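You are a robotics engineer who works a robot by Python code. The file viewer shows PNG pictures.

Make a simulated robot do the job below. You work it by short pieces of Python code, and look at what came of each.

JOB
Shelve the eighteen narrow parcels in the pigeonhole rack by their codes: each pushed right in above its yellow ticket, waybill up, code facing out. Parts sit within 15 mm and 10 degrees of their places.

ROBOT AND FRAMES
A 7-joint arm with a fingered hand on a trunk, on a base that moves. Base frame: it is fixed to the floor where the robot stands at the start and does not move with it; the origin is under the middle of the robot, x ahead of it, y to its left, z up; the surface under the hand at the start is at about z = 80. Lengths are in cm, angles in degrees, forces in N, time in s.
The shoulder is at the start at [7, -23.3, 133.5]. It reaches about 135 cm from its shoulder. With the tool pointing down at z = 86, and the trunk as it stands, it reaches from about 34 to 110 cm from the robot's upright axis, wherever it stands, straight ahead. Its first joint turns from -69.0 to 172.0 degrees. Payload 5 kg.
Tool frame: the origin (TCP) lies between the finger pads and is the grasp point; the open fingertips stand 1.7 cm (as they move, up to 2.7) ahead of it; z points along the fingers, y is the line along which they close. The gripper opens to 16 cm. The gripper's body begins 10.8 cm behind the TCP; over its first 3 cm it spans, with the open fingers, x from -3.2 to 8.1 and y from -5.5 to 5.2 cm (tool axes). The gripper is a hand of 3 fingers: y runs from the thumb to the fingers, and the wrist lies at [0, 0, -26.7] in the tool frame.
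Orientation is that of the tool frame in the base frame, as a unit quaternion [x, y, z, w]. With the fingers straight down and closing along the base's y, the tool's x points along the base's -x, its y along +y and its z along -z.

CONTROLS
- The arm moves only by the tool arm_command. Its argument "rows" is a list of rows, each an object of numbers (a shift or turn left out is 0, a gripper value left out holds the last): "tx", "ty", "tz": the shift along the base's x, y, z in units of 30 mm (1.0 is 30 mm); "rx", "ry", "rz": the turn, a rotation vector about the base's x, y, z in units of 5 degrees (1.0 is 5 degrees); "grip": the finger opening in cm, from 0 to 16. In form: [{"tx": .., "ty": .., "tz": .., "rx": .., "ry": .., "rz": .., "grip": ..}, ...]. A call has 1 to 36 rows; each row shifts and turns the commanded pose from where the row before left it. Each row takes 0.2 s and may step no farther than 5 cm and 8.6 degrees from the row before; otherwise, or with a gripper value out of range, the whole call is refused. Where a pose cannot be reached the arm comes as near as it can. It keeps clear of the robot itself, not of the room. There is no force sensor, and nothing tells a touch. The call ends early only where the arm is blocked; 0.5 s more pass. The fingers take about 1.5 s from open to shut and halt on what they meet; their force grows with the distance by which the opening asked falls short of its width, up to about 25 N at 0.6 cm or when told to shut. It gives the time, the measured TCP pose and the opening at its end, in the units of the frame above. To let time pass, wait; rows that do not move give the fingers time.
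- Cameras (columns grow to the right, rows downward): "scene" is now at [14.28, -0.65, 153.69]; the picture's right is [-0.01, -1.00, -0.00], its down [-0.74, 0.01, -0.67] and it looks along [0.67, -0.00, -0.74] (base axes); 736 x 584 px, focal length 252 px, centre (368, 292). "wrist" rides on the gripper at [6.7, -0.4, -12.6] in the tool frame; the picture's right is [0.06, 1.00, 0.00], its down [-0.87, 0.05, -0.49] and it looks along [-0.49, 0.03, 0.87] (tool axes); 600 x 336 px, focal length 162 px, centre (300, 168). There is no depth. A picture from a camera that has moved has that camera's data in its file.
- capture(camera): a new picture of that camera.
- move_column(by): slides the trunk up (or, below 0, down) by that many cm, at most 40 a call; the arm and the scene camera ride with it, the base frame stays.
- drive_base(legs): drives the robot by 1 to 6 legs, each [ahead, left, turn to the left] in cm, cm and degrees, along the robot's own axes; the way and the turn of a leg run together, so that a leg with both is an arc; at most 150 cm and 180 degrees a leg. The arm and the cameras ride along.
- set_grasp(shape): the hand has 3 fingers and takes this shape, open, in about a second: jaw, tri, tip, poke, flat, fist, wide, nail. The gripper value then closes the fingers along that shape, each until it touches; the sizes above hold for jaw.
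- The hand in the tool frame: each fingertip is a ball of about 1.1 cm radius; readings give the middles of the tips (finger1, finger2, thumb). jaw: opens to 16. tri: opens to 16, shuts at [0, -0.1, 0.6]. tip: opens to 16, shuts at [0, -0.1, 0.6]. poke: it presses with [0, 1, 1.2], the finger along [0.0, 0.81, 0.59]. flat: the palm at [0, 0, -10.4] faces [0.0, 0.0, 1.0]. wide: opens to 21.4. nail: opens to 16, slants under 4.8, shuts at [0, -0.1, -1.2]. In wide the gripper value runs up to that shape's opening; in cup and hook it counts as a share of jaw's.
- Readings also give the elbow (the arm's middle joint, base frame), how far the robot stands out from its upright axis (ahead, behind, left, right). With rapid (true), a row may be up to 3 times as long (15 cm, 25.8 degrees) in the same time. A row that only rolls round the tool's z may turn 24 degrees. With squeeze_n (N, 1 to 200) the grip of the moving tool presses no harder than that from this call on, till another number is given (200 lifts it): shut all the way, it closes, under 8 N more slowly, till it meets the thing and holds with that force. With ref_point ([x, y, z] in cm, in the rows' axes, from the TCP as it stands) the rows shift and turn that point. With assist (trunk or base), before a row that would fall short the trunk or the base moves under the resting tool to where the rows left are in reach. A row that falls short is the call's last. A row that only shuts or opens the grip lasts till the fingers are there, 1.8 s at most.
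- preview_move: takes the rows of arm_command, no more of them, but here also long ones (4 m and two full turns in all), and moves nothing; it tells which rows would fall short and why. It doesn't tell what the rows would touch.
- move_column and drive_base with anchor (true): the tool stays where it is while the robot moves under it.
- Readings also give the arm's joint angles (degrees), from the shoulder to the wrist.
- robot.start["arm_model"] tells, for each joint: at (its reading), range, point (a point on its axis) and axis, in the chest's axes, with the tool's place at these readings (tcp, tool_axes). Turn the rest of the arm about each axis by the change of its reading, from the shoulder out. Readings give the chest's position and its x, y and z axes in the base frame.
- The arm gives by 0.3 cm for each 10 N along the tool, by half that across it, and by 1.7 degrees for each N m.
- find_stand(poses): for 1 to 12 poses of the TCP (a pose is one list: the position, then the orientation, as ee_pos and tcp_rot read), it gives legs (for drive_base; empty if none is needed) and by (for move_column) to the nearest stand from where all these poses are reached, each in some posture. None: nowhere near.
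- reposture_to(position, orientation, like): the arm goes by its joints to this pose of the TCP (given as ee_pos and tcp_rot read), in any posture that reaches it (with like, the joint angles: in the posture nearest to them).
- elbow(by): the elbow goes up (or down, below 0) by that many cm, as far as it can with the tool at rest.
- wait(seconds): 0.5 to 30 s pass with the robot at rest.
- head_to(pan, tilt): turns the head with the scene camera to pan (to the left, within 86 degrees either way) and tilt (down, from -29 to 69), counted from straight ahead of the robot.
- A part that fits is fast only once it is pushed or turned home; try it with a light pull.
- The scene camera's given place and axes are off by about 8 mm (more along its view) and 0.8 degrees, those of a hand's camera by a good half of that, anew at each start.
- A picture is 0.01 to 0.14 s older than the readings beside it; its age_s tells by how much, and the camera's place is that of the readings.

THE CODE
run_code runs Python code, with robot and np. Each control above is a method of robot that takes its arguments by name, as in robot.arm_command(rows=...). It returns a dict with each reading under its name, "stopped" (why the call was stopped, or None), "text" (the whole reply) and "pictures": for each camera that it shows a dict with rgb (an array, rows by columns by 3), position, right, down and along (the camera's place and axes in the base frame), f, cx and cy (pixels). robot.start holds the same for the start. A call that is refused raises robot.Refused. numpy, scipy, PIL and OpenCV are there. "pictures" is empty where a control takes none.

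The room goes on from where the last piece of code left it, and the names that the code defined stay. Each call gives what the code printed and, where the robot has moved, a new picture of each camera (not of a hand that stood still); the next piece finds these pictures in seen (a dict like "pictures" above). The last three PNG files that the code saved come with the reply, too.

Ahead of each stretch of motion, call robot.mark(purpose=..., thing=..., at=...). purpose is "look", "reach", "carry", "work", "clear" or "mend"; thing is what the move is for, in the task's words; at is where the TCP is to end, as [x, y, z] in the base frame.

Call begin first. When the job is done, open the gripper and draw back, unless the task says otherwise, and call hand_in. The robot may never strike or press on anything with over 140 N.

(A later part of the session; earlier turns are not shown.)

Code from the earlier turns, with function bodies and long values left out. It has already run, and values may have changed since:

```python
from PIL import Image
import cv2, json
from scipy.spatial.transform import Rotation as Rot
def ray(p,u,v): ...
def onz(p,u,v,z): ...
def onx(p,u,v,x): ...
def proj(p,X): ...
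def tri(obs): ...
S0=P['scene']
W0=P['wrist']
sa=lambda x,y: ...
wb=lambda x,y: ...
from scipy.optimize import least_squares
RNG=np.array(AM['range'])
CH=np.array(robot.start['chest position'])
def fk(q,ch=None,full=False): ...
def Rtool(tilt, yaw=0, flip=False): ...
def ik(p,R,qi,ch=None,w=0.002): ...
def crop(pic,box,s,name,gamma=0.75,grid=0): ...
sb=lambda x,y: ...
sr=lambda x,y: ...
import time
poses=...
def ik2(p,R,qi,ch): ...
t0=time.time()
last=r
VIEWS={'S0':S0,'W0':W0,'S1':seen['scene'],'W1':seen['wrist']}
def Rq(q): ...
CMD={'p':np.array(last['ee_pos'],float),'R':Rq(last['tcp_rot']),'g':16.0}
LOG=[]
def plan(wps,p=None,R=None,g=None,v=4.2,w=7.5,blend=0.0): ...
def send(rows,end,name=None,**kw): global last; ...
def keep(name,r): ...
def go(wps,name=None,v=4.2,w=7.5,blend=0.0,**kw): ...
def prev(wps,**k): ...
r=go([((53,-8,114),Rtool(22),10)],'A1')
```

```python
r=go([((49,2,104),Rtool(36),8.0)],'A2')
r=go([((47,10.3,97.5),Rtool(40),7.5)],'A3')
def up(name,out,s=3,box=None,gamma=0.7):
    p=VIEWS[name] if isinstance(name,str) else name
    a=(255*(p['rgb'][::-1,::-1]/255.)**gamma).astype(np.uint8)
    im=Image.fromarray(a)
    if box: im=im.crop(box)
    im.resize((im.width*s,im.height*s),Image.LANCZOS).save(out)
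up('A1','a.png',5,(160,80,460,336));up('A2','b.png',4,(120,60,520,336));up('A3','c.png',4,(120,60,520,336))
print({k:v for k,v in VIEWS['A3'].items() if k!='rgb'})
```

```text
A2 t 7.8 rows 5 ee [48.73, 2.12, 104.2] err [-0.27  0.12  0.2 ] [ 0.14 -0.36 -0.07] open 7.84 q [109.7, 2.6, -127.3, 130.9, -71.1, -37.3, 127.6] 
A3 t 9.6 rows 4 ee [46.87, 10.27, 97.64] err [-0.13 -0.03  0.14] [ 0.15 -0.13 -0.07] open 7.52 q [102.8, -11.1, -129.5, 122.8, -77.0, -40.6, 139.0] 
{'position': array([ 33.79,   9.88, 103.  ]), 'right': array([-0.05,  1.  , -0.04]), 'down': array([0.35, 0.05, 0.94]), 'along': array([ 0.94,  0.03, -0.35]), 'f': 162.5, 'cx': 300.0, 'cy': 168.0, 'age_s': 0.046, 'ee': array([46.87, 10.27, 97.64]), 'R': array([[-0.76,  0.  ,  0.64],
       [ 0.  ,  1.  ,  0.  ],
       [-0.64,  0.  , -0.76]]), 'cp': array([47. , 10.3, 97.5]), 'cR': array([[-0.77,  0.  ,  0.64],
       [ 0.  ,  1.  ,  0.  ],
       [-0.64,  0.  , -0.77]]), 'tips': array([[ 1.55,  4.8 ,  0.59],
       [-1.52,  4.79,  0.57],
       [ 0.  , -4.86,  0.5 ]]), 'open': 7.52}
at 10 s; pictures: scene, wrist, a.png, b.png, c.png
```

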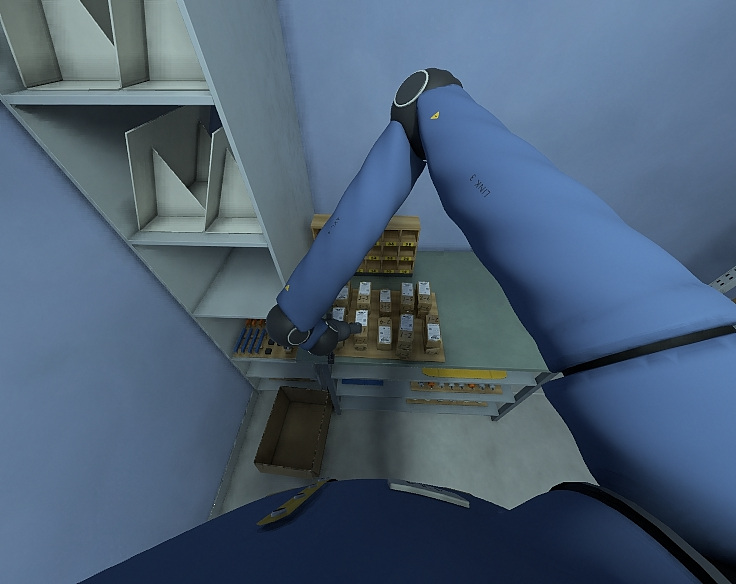

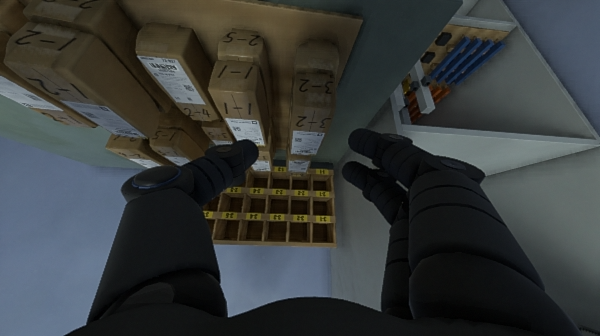

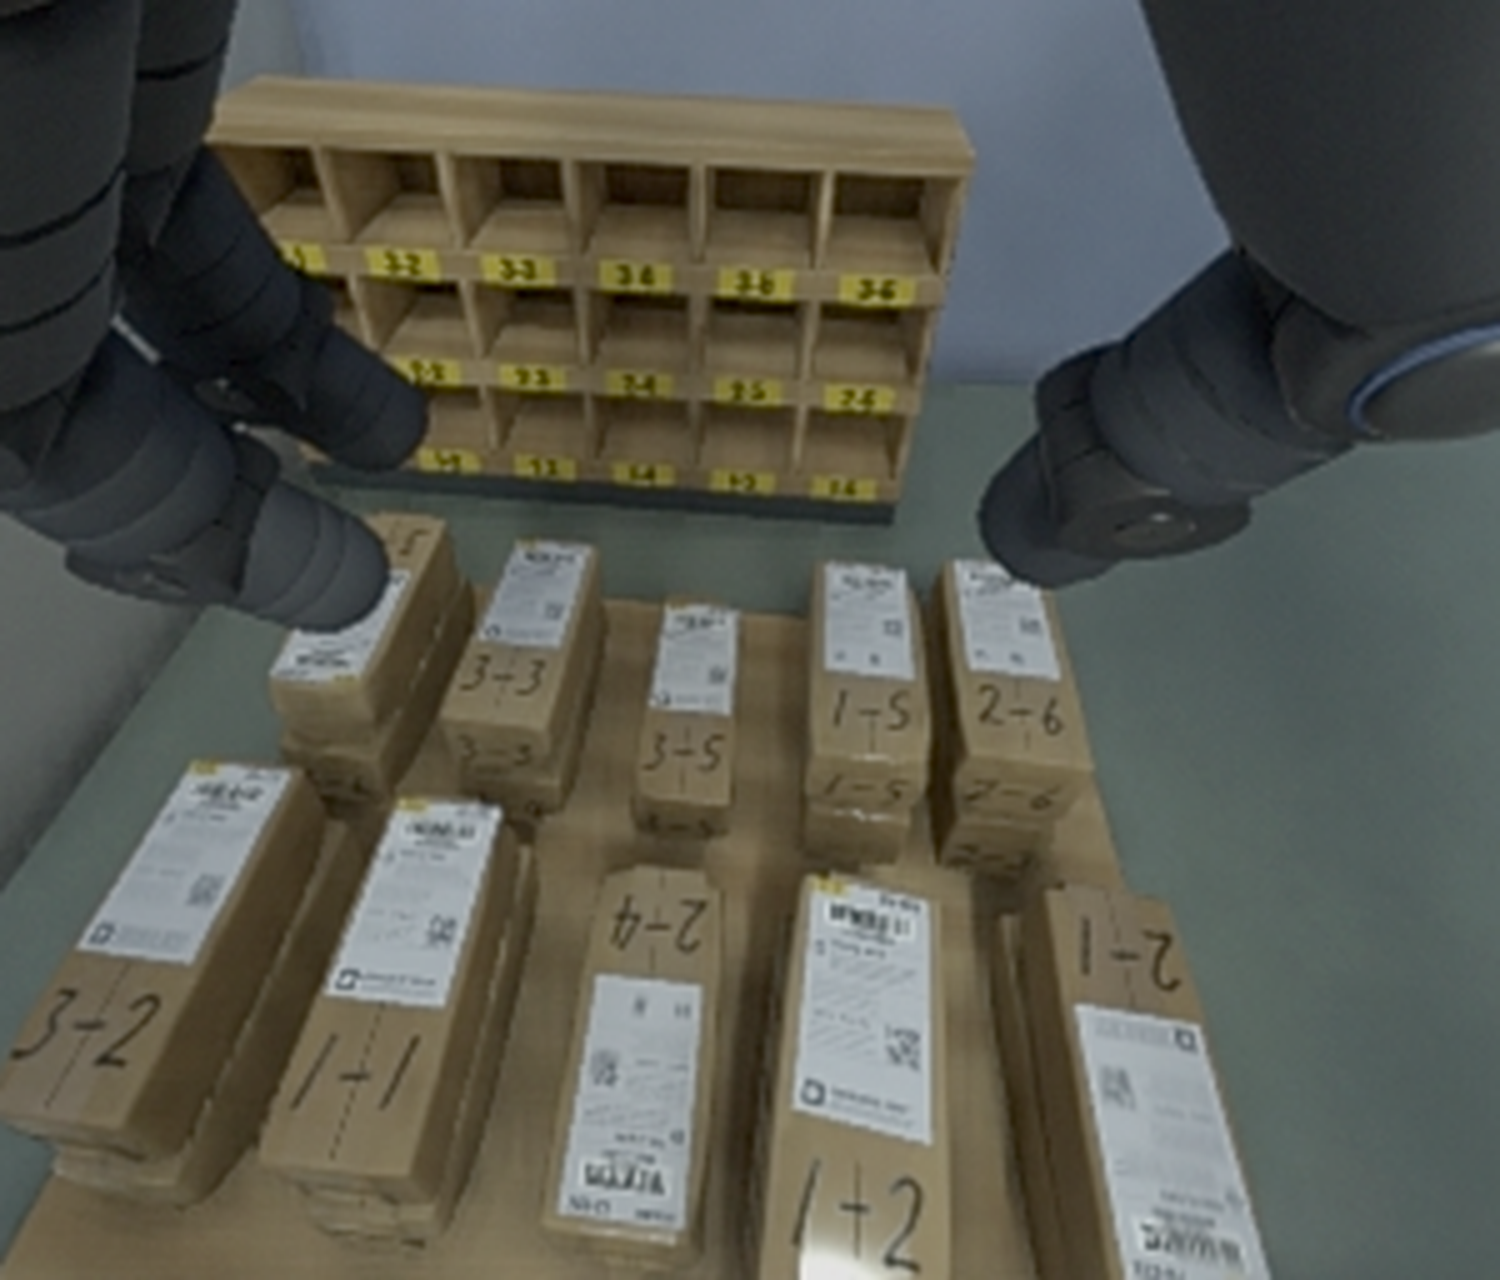

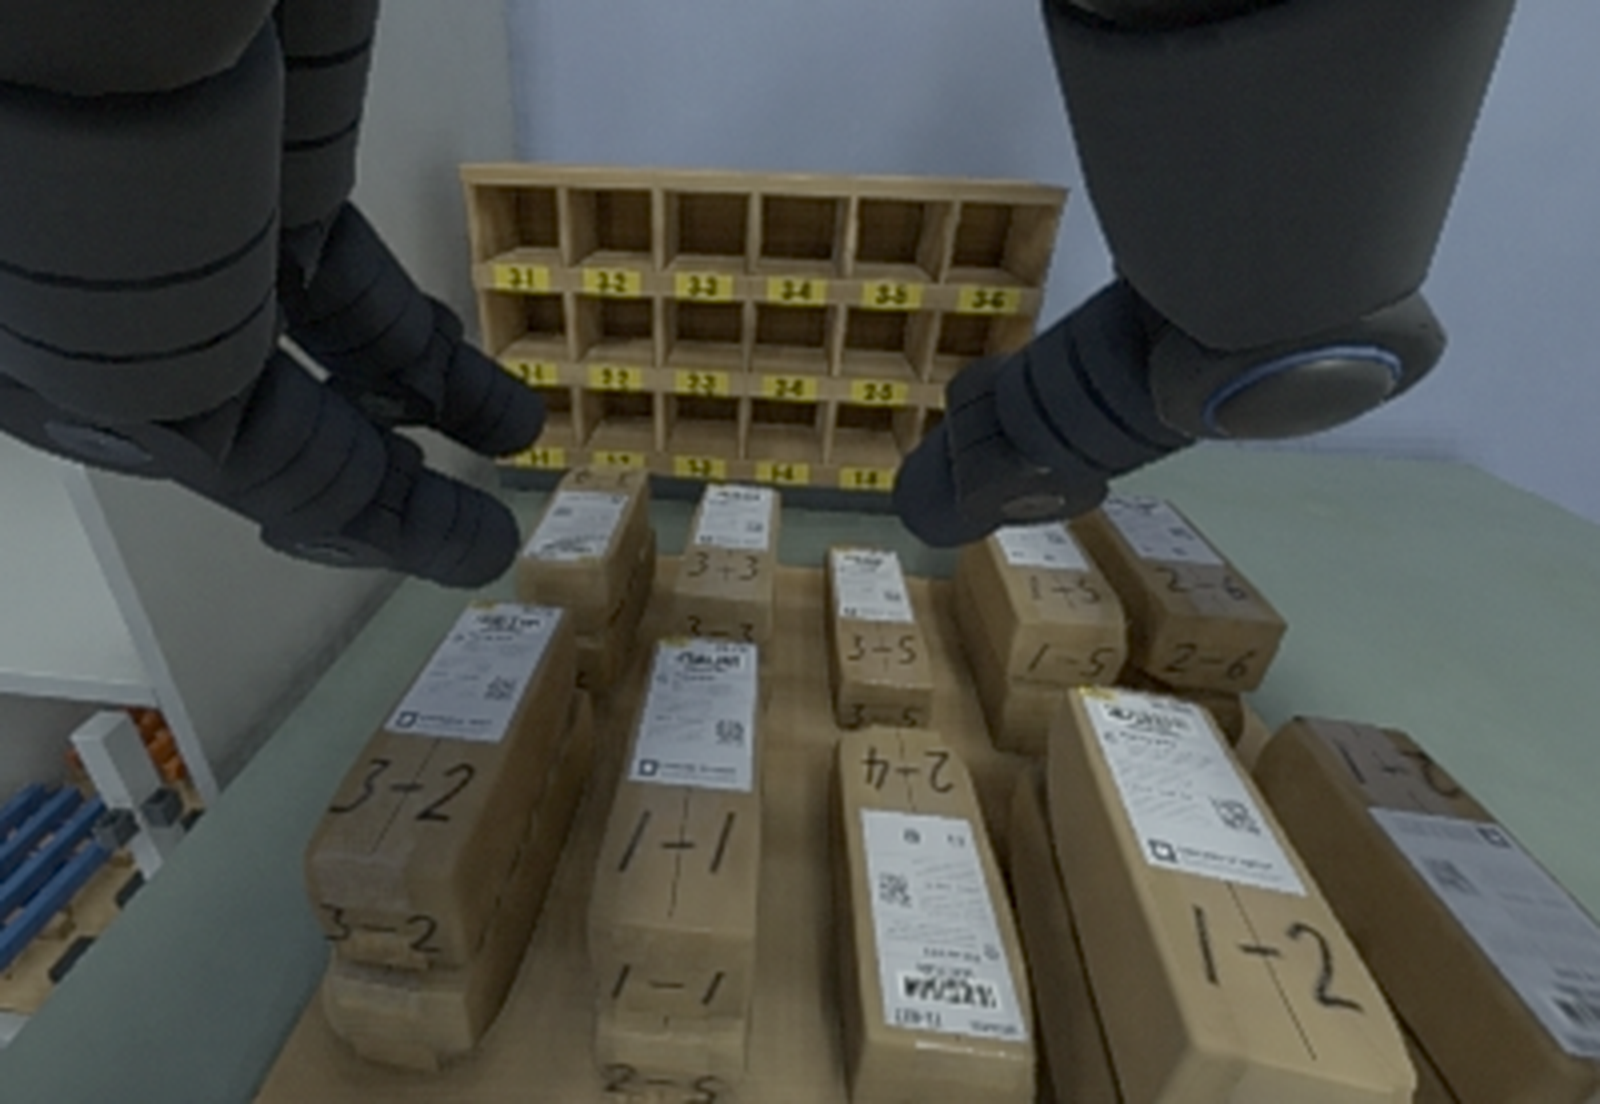

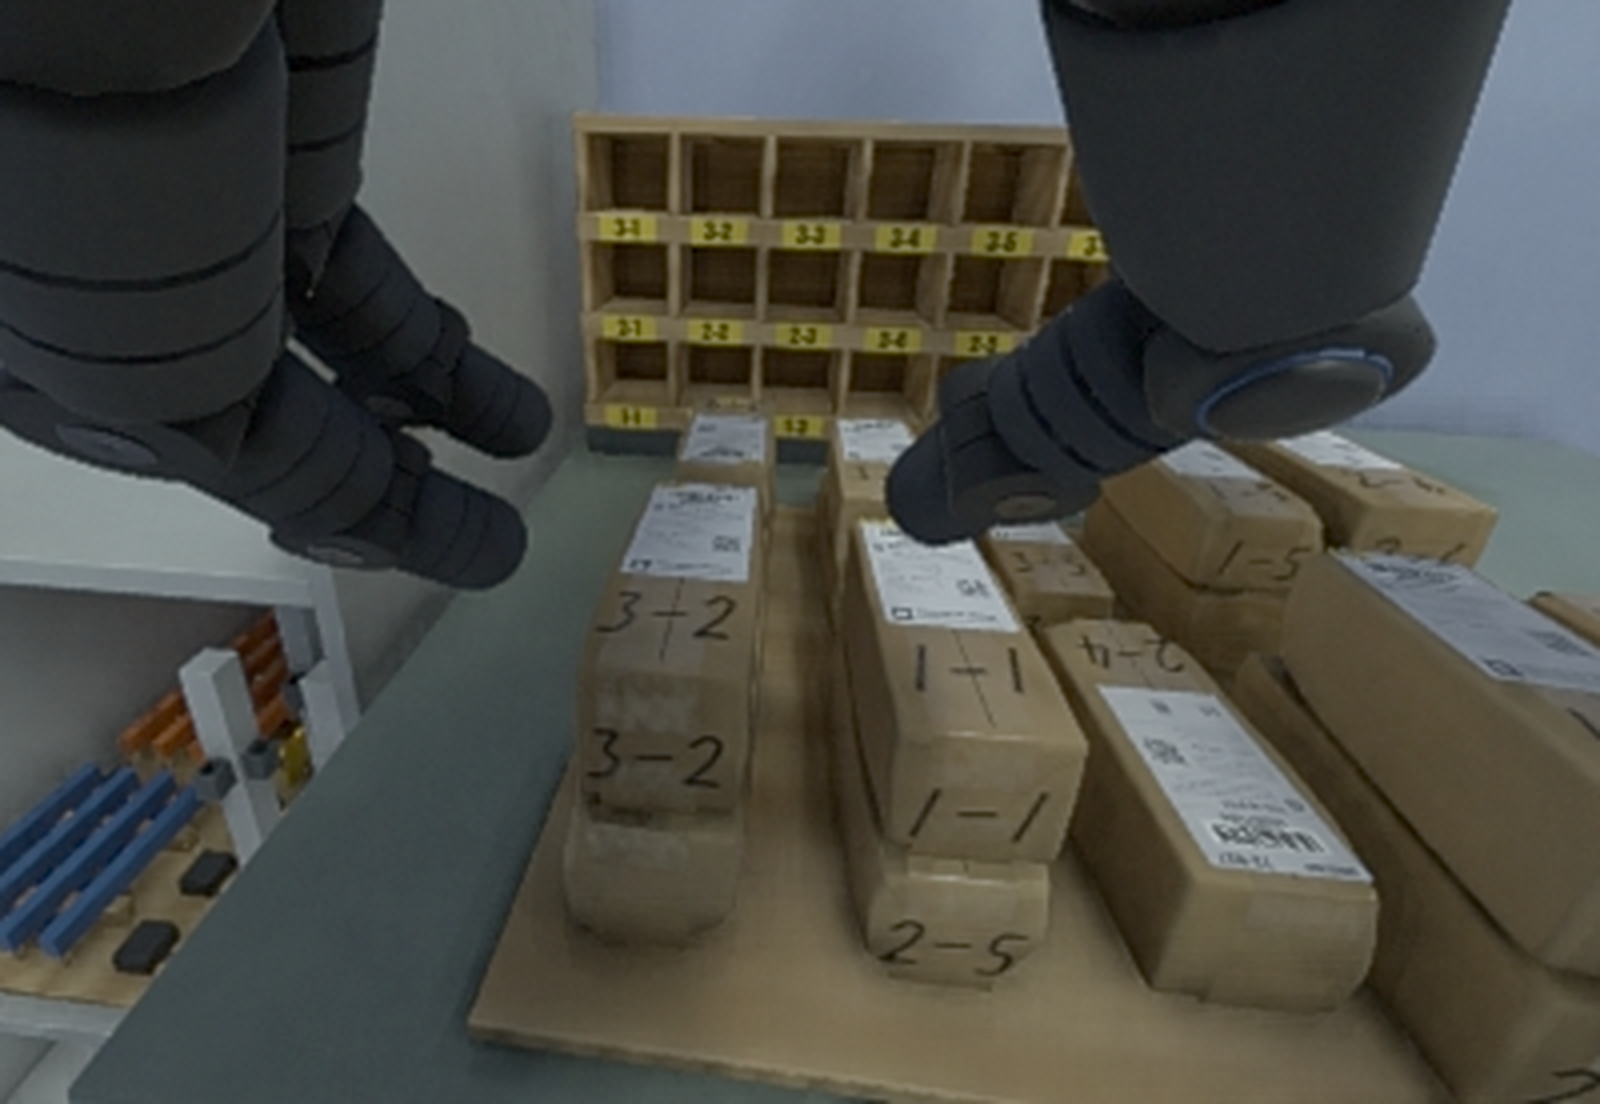

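```python
from scipy.ndimage import map_coordinates, gaussian_filter, label as cclabel, binary_fill_holes, binary_closing
def U(name):
    p=VIEWS[name];q=dict(p);q['rgb']=p['rgb'][::-1,::-1].copy();q['right']=-np.array(p['right']);q['down']=-np.array(p['down']);return q
def samp(ch,pts): return map_coordinates(ch,[pts[...,1]-0.5,pts[...,0]-0.5],order=1,mode='nearest')
def refine_quad(ch,quad,rad=2.0,it=2):
    quad=np.array(quad,float)
    for _ in range(it):
        c=quad.mean(0);L=[]
        for i in range(4):
            a,b=quad[i],quad[(i+1)%4];t=(b-a)/np.linalg.norm(b-a);n=np.array([t[1],-t[0]])
            if n@((a+b)/2-c)<0:n=-n
            s=np.linspace(0.12,0.88,25);o=np.arange(-rad,rad+.01,0.1)
            base=a+s[:,None]*(b-a);pts=base[:,None,:]+o[None,:,None]*n
            g=samp(ch,pts-0.6*n)-samp(ch,pts+0.6*n)
            g=np.clip(g-0.6*g.max(1,keepdims=True),0,None);off=(g*o).sum(1)/(g.sum(1)+1e-9)
            w=np.ones(25)
            for k in range(5):
                co=np.polyfit(s,off,1,w=w);w=1/np.sqrt(1+((off-np.polyval(co,s))/0.25)**2)
            p1=a+np.polyval(co,0)*n;p2=b+np.polyval(co,1)*n
            L.append(np.cross(np.r_[p1,1],np.r_[p2,1]))
        new=[]
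        for i in range(4):
            x=np.cross(L[i-1],L[i]);new.append(x[:2]/x[2])
        quad=np.array(new)
    return quad
def blue(p): return p['rgb'][...,2].astype(float)
def yel(p):
    a=p['rgb'].astype(float);return (a[...,1]-a[...,2])
# label corners, order: near-left, near-right, far-right, far-left (upright view)
LAB={'A1':(160,80,5,{'3-2':[(80,952),(193,962),(290,768),(192,760)],'1-1':[(326,998),(444,1006),(502,805),(400,798)],'2-4':[(556,1216),(682,1228),(702,985),(594,975)],'1-2':[(793,1109),(931,1144),(931,885),(808,872)],
 '3-3':[(478,642),(561,646),(590,545),(518,541)],'3-5':[(649,709),(730,714),(739,608),(668,604)],'1-5':[(825,673),(913,679),(905,567),(824,563)]}),
'A2':(120,60,4,{'3-2':[(384,730),(501,742),(562,608),(471,602)],'1-1':[(628,783),(754,790),(757,644),(660,638)],'2-4':[(885,1024),(1028,1040),(965,817),(860,810)],'1-2':[(1149,866),(1306,893),(1171,697),(1078,686)],
 '3-3':[(693,545),(768,549),(773,489),(708,485)],'3-5':[(842,618),(913,621),(893,551),(832,548)],'3-4':[(522,556),(602,560),(630,494),(558,491)]}),
'A3':(120,60,4,{'3-2':[(620,571),(748,581),(756,488),(657,483)],'1-1':[(888,622),(1021,632),(945,523),(859,519)],'2-4':[(1210,866),(1374,883),(1217,692),(1098,685)]})}
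OBS={}
for vn,(x0,y0,s,d) in LAB.items():
    p=U(vn)
    for k,q in d.items():
        q=np.array(q)/s+[x0,y0];q2=refine_quad(blue(p),q,1.5)
        dd=np.linalg.norm(q2-q,axis=1);print(vn,k,dd)
        for i in range(4):
            if (vn,k,i)==('A3','1-1',2): continue
            OBS[(vn,k+'c%d'%i)]=q2[i] if dd[i]<1.3 else q[i]
def tickets(p):
    a=p['rgb'].astype(float);m=(a[...,1]>1.9*a[...,2]+10)&(a[...,1]>0.82*a[...,0])&(a[...,1]>60)
    m=binary_fill_holes(binary_closing(m,np.ones((3,3))));lb,n=cclabel(m);out=[]
    for i in range(1,n+1):
        ys,xs=np.nonzero(lb==i)
        if len(ys)>10: out.append((xs.mean()+.5,ys.mean()+.5,len(ys)))
    return np.array(out)
for vn in ['A1','A2','A3']: print(vn,tickets(U(vn)).round(1).tolist())
```

```text
A1 3-2 [1.23 0.55 0.83 0.64]
A1 1-1 [0.98 0.42 0.33 1.18]
A1 2-4 [0.62 0.36 0.38 0.77]
A1 1-2 [0.15 0.17 3.1  1.24]
A1 3-3 [0.78 0.4  0.24 0.08]
A1 3-5 [0.05 0.45 0.62 0.22]
A1 1-5 [0.89 0.17 0.73 0.4 ]
A2 3-2 [0.37 0.5  0.51 0.7 ]
A2 1-1 [0.89 0.98 0.21 0.39]
A2 2-4 [0.45 0.56 1.28 0.29]
A2 1-2 [0.5  1.26 5.08 0.59]
A2 3-3 [0.27 0.35 0.09 0.09]
A2 3-5 [0.64 0.41 0.78 0.33]
A2 3-4 [1.8  0.32 0.19 0.57]
A3 3-2 [0.43 0.49 0.43 0.5 ]
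A3 1-1 [0.28 0.3  3.53 1.34]
A3 2-4 [0.58 0.77 1.16 0.37]
A1 [[222.1, 131.3, 36.0], [241.1, 132.7, 78.0], [263.1, 134.0, 77.0], [287.0, 135.4, 66.0], [311.5, 136.8, 82.0], [334.8, 138.1, 74.0], [246.4, 154.2, 48.0], [266.1, 155.6, 55.0], [288.0, 156.7, 34.0], [310.0, 158.3, 56.0], [331.3, 159.6, 57.0], [250.1, 171.6, 34.0], [268.9, 173.0, 29.0], [289.1, 174.5, 23.0], [308.6, 176.0, 34.0], [328.8, 177.5, 35.0]]
A2 [[250.5, 129.6, 84.0], [272.8, 130.4, 84.0], [295.8, 131.7, 86.0], [319.2, 132.7, 68.0], [342.9, 133.8, 80.0], [362.4, 134.8, 27.0], [372.6, 135.3, 15.0], [254.5, 153.2, 38.0], [273.8, 154.4, 62.0], [295.4, 155.3, 69.0], [317.6, 156.7, 57.0], [339.7, 158.2, 61.0], [256.2, 174.1, 36.0], [274.7, 174.6, 24.0], [295.4, 176.9, 43.0], [315.6, 178.0, 41.0], [336.6, 179.3, 48.0], [549.1, 327.2, 19.0]]
A3 [[277.1, 117.1, 74.0], [299.6, 117.8, 63.0], [322.6, 118.8, 73.0], [346.4, 119.8, 70.0], [365.7, 120.6, 23.0], [375.2, 120.5, 28.0], [390.4, 122.1, 36.0], [277.3, 142.0, 65.0], [298.5, 142.8, 58.0], [320.4, 143.9, 57.0], [343.1, 144.7, 40.0], [362.0, 145.6, 22.0], [277.7, 164.1, 50.0], [319.8, 166.3, 35.0]]
at 10 s; pictures: none, as the robot has not moved
```

```python
# nominal hand-eye from the views
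for vn in ['W1','A1','A2','A3']:
    p=VIEWS[vn];R=p['R'];print(vn,R.T@(p['position']-p['ee']),np.round(R.T@p['right'],3).tolist(),np.round(R.T@p['along'],3).tolist())
TKi={'A1':{(3,2):(241.1,132.7),(3,3):(263.1,134),(3,4):(287,135.4),(3,5):(311.5,136.8),(3,6):(334.8,138.1),(2,3):(266.1,155.6),(2,4):(288,156.7),(2,5):(310,158.3),(2,6):(331.3,159.6),(1,3):(268.9,173),(1,4):(289.1,174.5),(1,5):(308.6,176),(1,6):(328.8,177.5)},
'A2':{(3,1):(250.5,129.6),(3,2):(272.8,130.4),(3,3):(295.8,131.7),(3,4):(319.2,132.7),(3,5):(342.9,133.8),(3,6):(367.2,135),(2,2):(273.8,154.4),(2,3):(295.4,155.3),(2,4):(317.6,156.7),(2,5):(339.7,158.2),(1,3):(295.4,176.9),(1,4):(315.6,178)},
'A3':{(3,1):(277.1,117.1),(3,2):(299.6,117.8),(3,3):(322.6,118.8),(3,4):(346.4,119.8),(3,5):(370.3,120.6),(2,1):(277.3,142),(2,2):(298.5,142.8),(2,3):(320.4,143.9),(2,4):(343.1,144.7),(1,1):(277.7,164.1)}}
def yel(p):
    a=p['rgb'].astype(float);return (a[...,1]-a[...,2])/(a[...,1]+a[...,2]+20)*200
def fit_tickets(vn,d,HW=2.1,HH=1.0):
    p=U(vn);src=np.array([[-7.0*c,7.5*r] for r,c in d]);dst=np.array(list(d.values()))
    H,_=cv2.findHomography(src,dst);out={}
    for (r,c) in d:
        q=np.array([[-7.0*c+a,7.5*r+b] for a,b in [(HW,-HH),(-HW,-HH),(-HW,HH),(HW,HH)]])
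        q=cv2.perspectiveTransform(q[None],H)[0];q2=refine_quad(yel(p),q,1.5,1)
        out[(r,c)]=q2.mean(0)
    dst=np.array(list(out.values()));H,_=cv2.findHomography(src,dst)
    print(vn,'homog res',np.abs(cv2.perspectiveTransform(src[None],H)[0]-dst).max(0))
    return out
for vn,d in TKi.items():
    for (r,c),uv in fit_tickets(vn,d).items(): OBS[(vn,'T%d%d'%(r,c))]=uv
up('W1','a.png',8,(190,90,340,280));up('W0','b.png',6,(140,80,350,336))
```

```text
W1 [  6.72  -0.51 -12.45] [0.061, 0.998, 0.002] [-0.492, 0.029, 0.87]
A1 [  6.55  -0.61 -12.58] [0.062, 0.998, 0.002] [-0.49, 0.029, 0.871]
A2 [  6.58  -0.62 -12.41] [0.065, 0.998, -0.0] [-0.491, 0.032, 0.871]
A3 [  6.54  -0.39 -12.53] [0.061, 0.998, 0.0] [-0.489, 0.03, 0.872]
A1 homog res [0.24 0.31]
A2 homog res [0.18 0.29]
A3 homog res [0.23 0.4 ]
at 10 s; pictures: a.png, b.png
```

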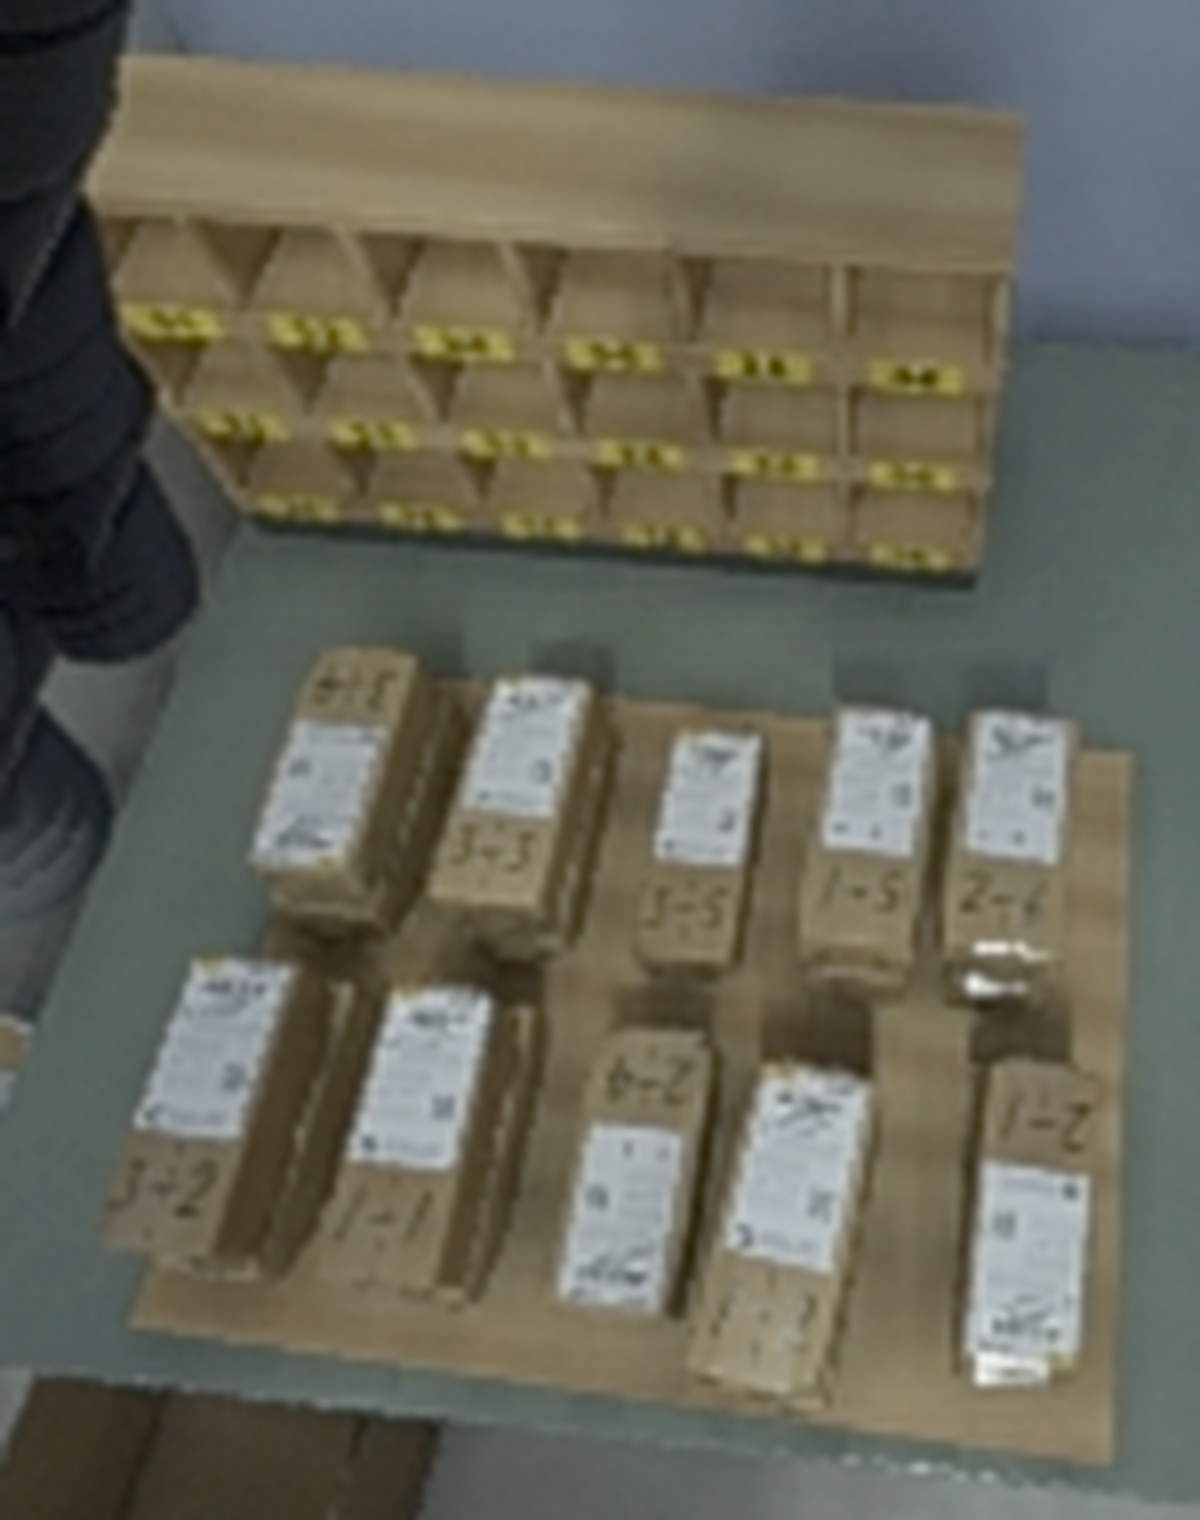

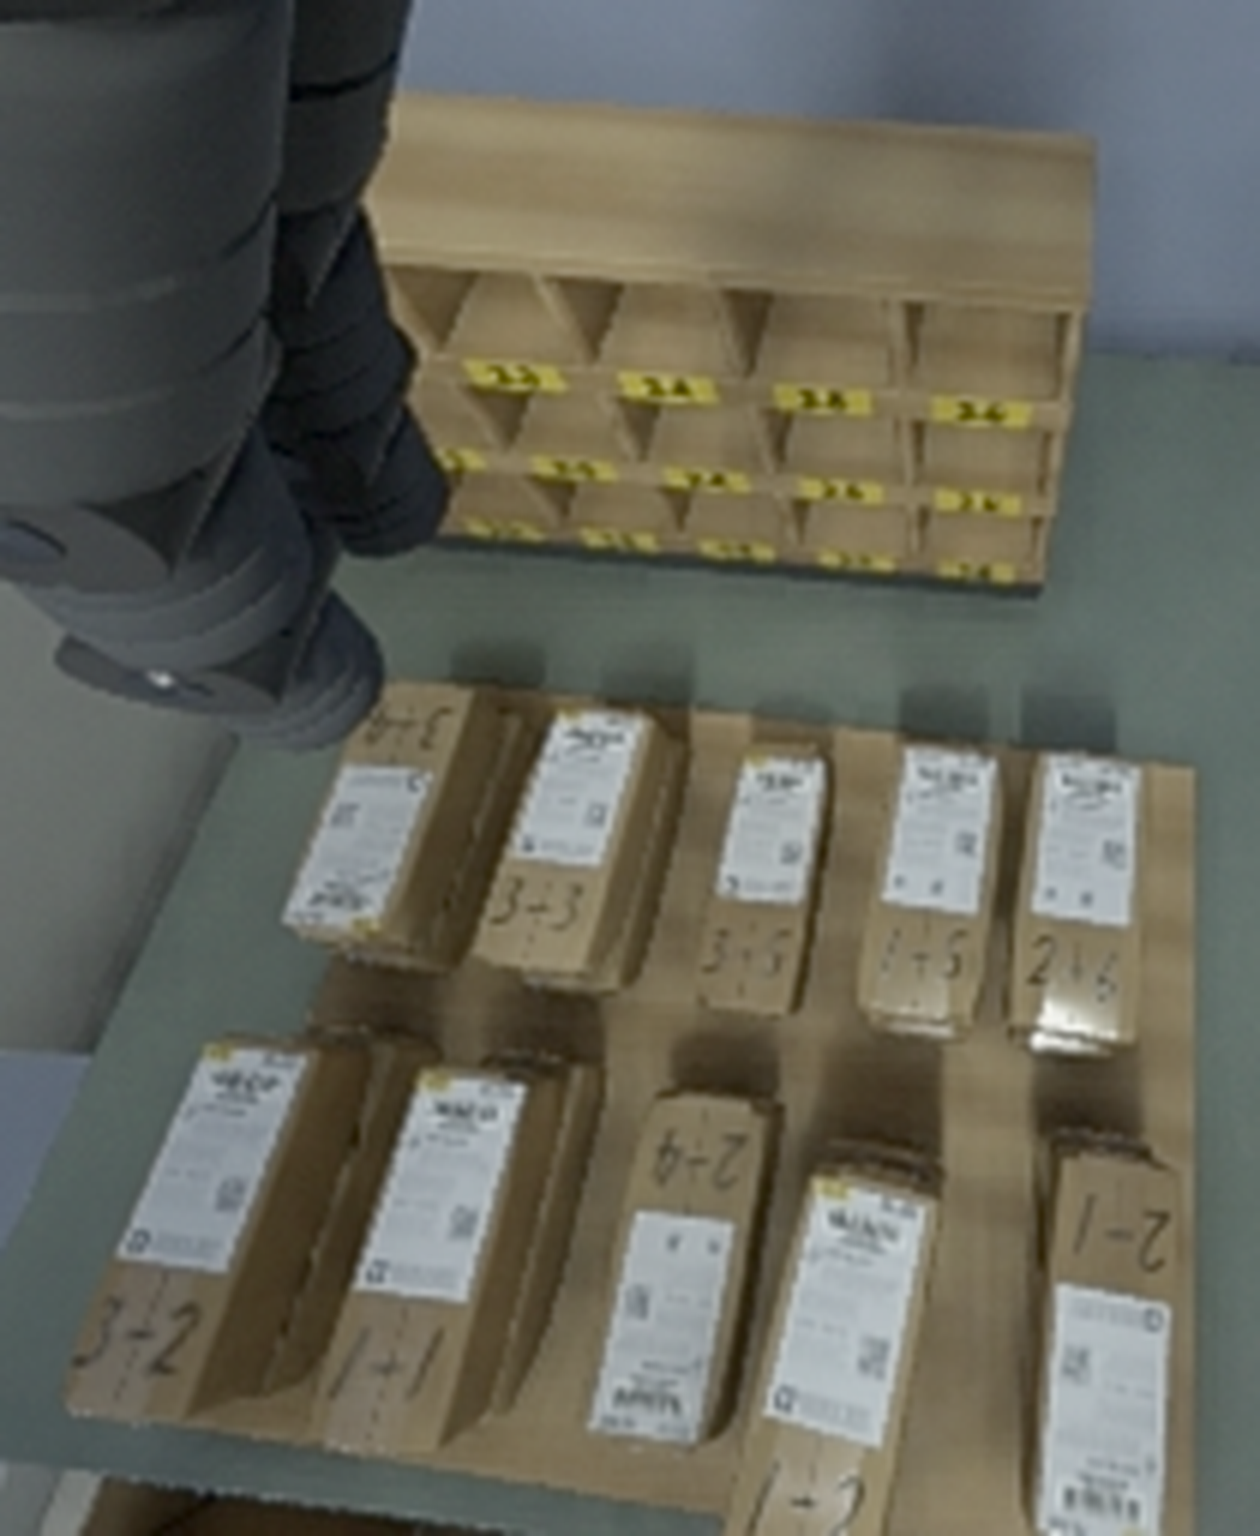

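```python
LAB2={'W1':(190,90,8,{'3-2':[(133,1128),(240,1138),(297,962),(195,956)],'1-1':[(346,1158),(448,1170),(493,990),(396,985)],'2-4':[(556,1303),(657,1313),(683,1130),(590,1124)],'1-2':[(724,1250),(832,1270),(868,1078),(765,1064)],
 '3-3':[(460,809),(553,817),(588,683),(500,677)],'3-5':[(654,860),(742,866),(760,736),(676,730)],'1-5':[(820,847),(912,855),(928,716),(838,710)],'3-4':[(250,861),(342,868),(385,728),(298,721)],'2-6':[(965,857),(1057,863),(1066,718),(974,712)],'2-1':[(965,1350),(1078,1360),(1090,1175),(983,1163)]}),
'W0':(140,80,6,{'3-2':[(114,1258),(226,1272),(308,1052),(208,1043)],'1-1':[(354,1289),(467,1299),(526,1078),(422,1068)],'2-4':[(586,1432),(698,1444),(734,1219),(636,1212)],'1-2':[(762,1422),(878,1447),(932,1198),(815,1176)],
 '3-3':[(508,858),(600,866),(648,716),(562,710)],'3-5':[(717,897),(803,903),(824,760),(745,755)],'1-5':[(882,908),(976,915),(996,754),(906,747)],'3-4':[(282,925),(378,936),(434,770),(340,763)],'2-6':[(1031,918),(1130,926),(1140,762),(1044,754)]})}
for vn,(x0,y0,s,d) in LAB2.items():
    p=U(vn)
    for k,q in d.items():
        q=np.array(q)/s+[x0,y0];q2=refine_quad(blue(p),q,1.2)
        dd=np.linalg.norm(q2-q,axis=1)
        for i in range(4): OBS[(vn,k+'c%d'%i)]=q2[i] if dd[i]<1.0 else q[i]
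for (r,c),uv in {(3,1):(173,324),(3,2):(319,333),(3,3):(463,344),(3,4):(613,356),(3,5):(765,367),(3,6):(917,377),(2,1):(245,426),(2,2):(374,436),(2,3):(507,445),(2,4):(640,455),(2,5):(777,466),(2,6):(913,476),(1,1):(300,509),(1,2):(420,518),(1,3):(542,527),(1,4):(664,538),(1,5):(786,548),(1,6):(911,557)}.items():
    OBS[('W1','T%d%d'%(r,c))]=np.array(uv)/8+[190,90]
for (r,c),uv in {(3,3):(516,377),(3,4):(668,388),(3,5):(824,401),(3,6):(981,413),(2,3):(574,467),(2,4):(707,479),(2,5):(842,491),(2,6):(977,502),(1,3):(620,541),(1,4):(738,552),(1,5):(856,562),(1,6):(976,573)}.items():
    OBS[('W0','T%d%d'%(r,c))]=np.array(uv)/6+[140,80]
VIEWS['W0']['ee']=np.array(robot.start['ee_pos']);VIEWS['W0']['R']=Rq(robot.start['tcp_rot'])
def orth(M):
    u,s,vt=np.linalg.svd(M);return u@vt
def camR(p): return orth(np.array([p['right'],p['down'],p['along']]).T)
def nominal():
    ws=[v for v in VIEWS.values() if 'ee' in v]
    return np.mean([v['R'].T@(v['position']-v['ee']) for v in ws],0),orth(np.sum([v['R'].T@camR(v) for v in ws],0))
TN,RN=nominal();TN=np.array([6.67,-0.44,-12.56])
def toolpose(v):
    R=orth(v['R']+camR(v)@RN.T);return 0.5*(v['ee']+v['position']-R@TN),R
FL=np.diag([-1.,-1,1])
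rod=lambda v:cv2.Rodrigues(np.asarray(v,float))[0]
def rackpt(rk,r,c,dy=0,dz=0,dx=0):
    # rk: x,y,z of the middle of ticket row 2; yaw; pitch y; pitch z
    a=np.radians(rk[3]);l=np.array([dx,(3.5-c)*rk[4]+dy,(r-2)*rk[5]+dz])
    return np.array([rk[0]+np.cos(a)*l[0]-np.sin(a)*l[1],rk[1]+np.sin(a)*l[0]+np.cos(a)*l[1],rk[2]+l[2]])
TIPOBS=[]
def BA(usek=False,verbose=True):
    global HE,RK,PTS,DV,K1
    vs=sorted({k[0] for k in OBS});names=sorted({k[1] for k in OBS if k[1][0]!='T'})
    names=[n for n in names if sum((v,n) in OBS for v in vs)>=2]
    X0=[tri([(U(v),*OBS[(v,n)]) for v in vs if (v,n) in OBS])[0] for n in names]
    TP={v:toolpose(VIEWS[v]) for v in vs};nv=len(vs)
    ob=[(vs.index(v),n,uv) for (v,n),uv in OBS.items() if n[0]=='T' or n in names]
    vi=np.array([o[0] for o in ob]);uv=np.array([o[2] for o in ob]);isT=np.array([o[1][0]=='T' for o in ob])
    pi=np.array([0 if o[1][0]=='T' else names.index(o[1]) for o in ob]);rc=np.array([[int(o[1][1]),int(o[1][2])] for o in ob if o[1][0]=='T'])
    def f(x):
        he=x[:6];rk=x[6:12];k1=x[12];dv=x[13:13+6*nv].reshape(nv,6);X=x[13+6*nv:].reshape(-1,3)[pi]
        X[isT]=rackpt(rk,rc[:,0],rc[:,1],dx=np.zeros(len(rc))).T
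        Rc=RN@rod(np.radians(he[3:]));Cs=[];Rs=[]
        for i,v in enumerate(vs):
            p,R=TP[v];R=rod(np.radians(dv[i,3:]))@R;Cs.append(p+dv[i,:3]+R@(TN+he[:3]));Rs.append(R@Rc@FL)
        Xc=np.einsum('nji,nj->ni',np.array(Rs)[vi],X-np.array(Cs)[vi]);m=Xc[:,:2]/Xc[:,2:]
        m=m*(1+k1*(m**2).sum(1,keepdims=True))
        res=(m*162.5+[300,168]-uv)/0.35
        sig=np.array([[0.3]*3+[0.2]*3 if v=='W0' else [0.1]*3+[0.13]*3 for v in vs])
        tr=[]
        for X_,u_ in TIPOBS:
            xc=(Rc@FL).T@(X_-TN-he[:3]);tr+=list((xc[:2]/xc[2]*162.5+[300,168]-u_)/1.0)
        return np.r_[res.ravel(),(dv/sig).ravel(),he[:3]/0.3,he[3:]/0.35,k1/(0.05 if usek else 1e-5),tr]
    x0=np.r_[np.zeros(6),85,0,94.7,0,7,7.5,0,np.zeros(6*nv),np.ravel(X0)]
    s=least_squares(f,x0,loss='soft_l1',f_scale=1.5,x_scale='jac',max_nfev=40);x=s.x
    sd=np.sqrt(np.diag(np.linalg.inv(s.jac.T@s.jac)))
    HE=x[:6];RK=x[6:12];K1=x[12];DV={v:x[13+6*i:19+6*i] for i,v in enumerate(vs)};PTS=dict(zip(names,x[13+6*nv:].reshape(-1,3)))
    if verbose:
        print('HE',HE,sd[:6]);print('RK',RK,sd[6:12],'k1',K1,'rms px',0.35*np.sqrt(np.mean(s.fun[:2*len(ob)]**2)),'cost',s.cost)
        for v in vs: print(v,DV[v])
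BA(True);BA()
for k in sorted({n[:3] for n in PTS}):
    try:
        X=np.array([PTS[k+'c%d'%i] for i in range(4)]);d=(X[2]+X[3]-X[0]-X[1])/2
        print(k,X.mean(0),'z',X[:,2],'len',np.linalg.norm(d).round(2),'wid',(np.linalg.norm(X[0]+X[3]-X[1]-X[2])/2).round(2),'yaw',np.degrees(np.arctan2(d[1],d[0])).round(1))
    except KeyError: pass
```

```text
HE [-0.47  0.    0.11 -0.23 -0.13  0.44] [0.34 0.3  0.25 0.22 0.2  0.18]
RK [87.72  1.24 91.98 -2.3   7.34  7.98] [0.23 0.37 0.28 0.29 0.04 0.05] k1 -0.0015626726075482571 rms px 0.30584192476197886 cost 83.63857863374429
A1 [-0.   -0.    0.02  0.04 -0.05 -0.03]
A2 [-0.01 -0.01  0.09  0.02 -0.03  0.03]
A3 [ 0.01  0.11 -0.03  0.06 -0.01  0.02]
W0 [-0.   -0.08 -0.06 -0.02  0.04  0.05]
W1 [-0.   -0.08 -0.08 -0.1   0.05 -0.02]
HE [-0.48  0.    0.11 -0.25 -0.11  0.43] [0.34 0.3  0.25 0.22 0.2  0.18]
RK [87.73  1.25 92.   -2.29  7.33  7.97] [0.23 0.37 0.28 0.28 0.04 0.05] k1 -1.5636222566847647e-08 rms px 0.3080081044268526 cost 83.76123340472432
A1 [-0.    0.    0.02  0.04 -0.05 -0.03]
A2 [-0.01 -0.01  0.09  0.02 -0.04  0.03]
A3 [ 0.01  0.12 -0.03  0.06 -0.01  0.01]
W0 [-0.01 -0.08 -0.04 -0.01  0.05  0.04]
W1 [ 0.   -0.08 -0.08 -0.1   0.05 -0.01]
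1-1 [55.61  2.63 90.21] z [90.24 90.23 90.13 90.23] len 7.23 wid 4.33 yaw -2.0
1-2 [ 52.88 -13.9   91.28] z [91.36 91.21 91.17 91.37] len 7.42 wid 4.33 yaw -8.8
1-5 [ 70.48 -16.11  89.85] z [90.31 89.85 89.65 89.57] len 7.56 wid 4.35 yaw -5.0
2-4 [51.   -6.03 85.99] z [86.   85.95 85.99 86.01] len 7.09 wid 4.28 yaw -2.4
2-6 [ 70.2  -22.81  90.81] z [90.76 90.96 90.11 91.43] len 7.24 wid 4.4 yaw -4.8
3-2 [56.11 11.42 91.24] z [91.23 91.2  91.24 91.28] len 7.07 wid 4.27 yaw -3.2
3-3 [71.67  1.57 89.29] z [89.32 89.33 89.21 89.32] len 7.34 wid 4.39 yaw -4.1
3-4 [68.1  10.49 90.46] z [90.36 90.67 90.37 90.44] len 7.15 wid 4.39 yaw -1.3
3-5 [70.97 -7.23 85.15] z [85.09 85.12 85.12 85.28] len 7.04 wid 4.4 yaw -2.6
at 10 s; pictures: none, as the robot has not moved
```

```python
def CAM(name,dv=True):
    v=VIEWS[name];p,R=toolpose(v);d=DV.get(name,np.zeros(6)) if dv else np.zeros(6)
    R=rod(np.radians(d[3:]))@R;p=p+d[:3];Rc=R@RN@rod(np.radians(HE[3:]))@FL
    return dict(rgb=v['rgb'][::-1,::-1].copy(),position=p+R@(TN+HE[:3]),right=Rc[:,0],down=Rc[:,1],along=Rc[:,2],f=162.5,cx=300.,cy=168.,tp=p,tR=R,tips=v.get('tips'))
from PIL import ImageDraw
def show(c,out,box=(120,60,520,336),s=4,lines=(),pts=(),gamma=0.7,ticks=True):
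    a=(255*(c['rgb']/255.)**gamma).astype(np.uint8);im=Image.fromarray(a).crop(box);im=im.resize((im.width*s,im.height*s),Image.LANCZOS);d=ImageDraw.Draw(im)
    f=lambda X:(proj(c,X)-box[:2])*s
    for L in lines:
        col='red'
        if isinstance(L,tuple): L,col=L
        d.line([tuple(x) for x in f(np.array(L))],fill=col,width=1)
    for X in pts:
        u,v=f(X);d.line([u-4,v,u+4,v],fill='cyan');d.line([u,v-4,u,v+4],fill='cyan')
    if out: im.save(out)
    return im
def ball(c,X,r=1.1):
    d=X-c['position'];D=np.linalg.norm(d);d/=D;a=np.cross(d,[0,0,1]);a/=np.linalg.norm(a);b=np.cross(d,a);t=np.linspace(0,2*np.pi,40)[:,None]
    return X+r/np.sqrt(1-(r/D)**2)*(a*np.cos(t)+b*np.sin(t))
def tipballs(c): return [ball(c,c['tp']+c['tR']@t) for t in c['tips']]
c=CAM('A3');show(c,'a.png',(200,120,400,230),8,tipballs(c),gamma=0.5)
c=CAM('A1');show(c,'b.png',(200,120,400,230),8,tipballs(c),gamma=0.5)
# scene check
tk={(3,1):(210,410),(3,2):(413,414),(3,3):(619,418),(3,4):(825,422),(3,5):(1030,425),(3,6):(1238,428),(2,1):(246,584),(2,2):(437,587),(2,3):(630,591),(2,4):(820,595),(2,5):(1015,598),(2,6):(1210,602),(1,1):(278,736),(1,2):(456,741),(1,3):(637,745),(1,4):(818,749),(1,5):(1000,753),(1,6):(1184,757)}
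X=[rackpt(RK,*k) for k in tk];uv=[sr(*a)[1:] for a in tk.values()]
for n,a in [('3-2c0',(105,635)),('3-2c1',(250,640)),('3-2c2',(285,438)),('1-1c0',(408,668)),('1-1c1',(558,670)),('1-1c2',(570,470)),('2-4c0',(708,880)),('2-4c1',(853,885)),('2-4c2',(850,670)),('2-4c3',(710,668)),('1-2c0',(975,733)),('1-2c1',(1130,742)),('3-5c0',(720,358)),('3-5c1',(845,362)),('3-3c0',(458,268)),('3-3c1',(590,270))]:
    X.append(PTS[n]);uv.append(sb(*a)[1:])
def fs(x):
    R=rod(np.radians(x[3:]))@camR(S0);c=dict(S0,position=S0['position']+x[:3],right=R[:,0],down=R[:,1],along=R[:,2]);return (proj(c,np.array(X))-np.array(uv)).ravel()
s=least_squares(fs,np.zeros(6));print(s.x,np.sqrt(np.mean(s.fun**2)),camR(S0).T@s.x[:3])
```

```text
[-0.5   0.21  0.79  0.16  0.42  0.48] 0.17997753821029772 [-0.21 -0.17 -0.92]
at 10 s; pictures: a.png, b.png
```

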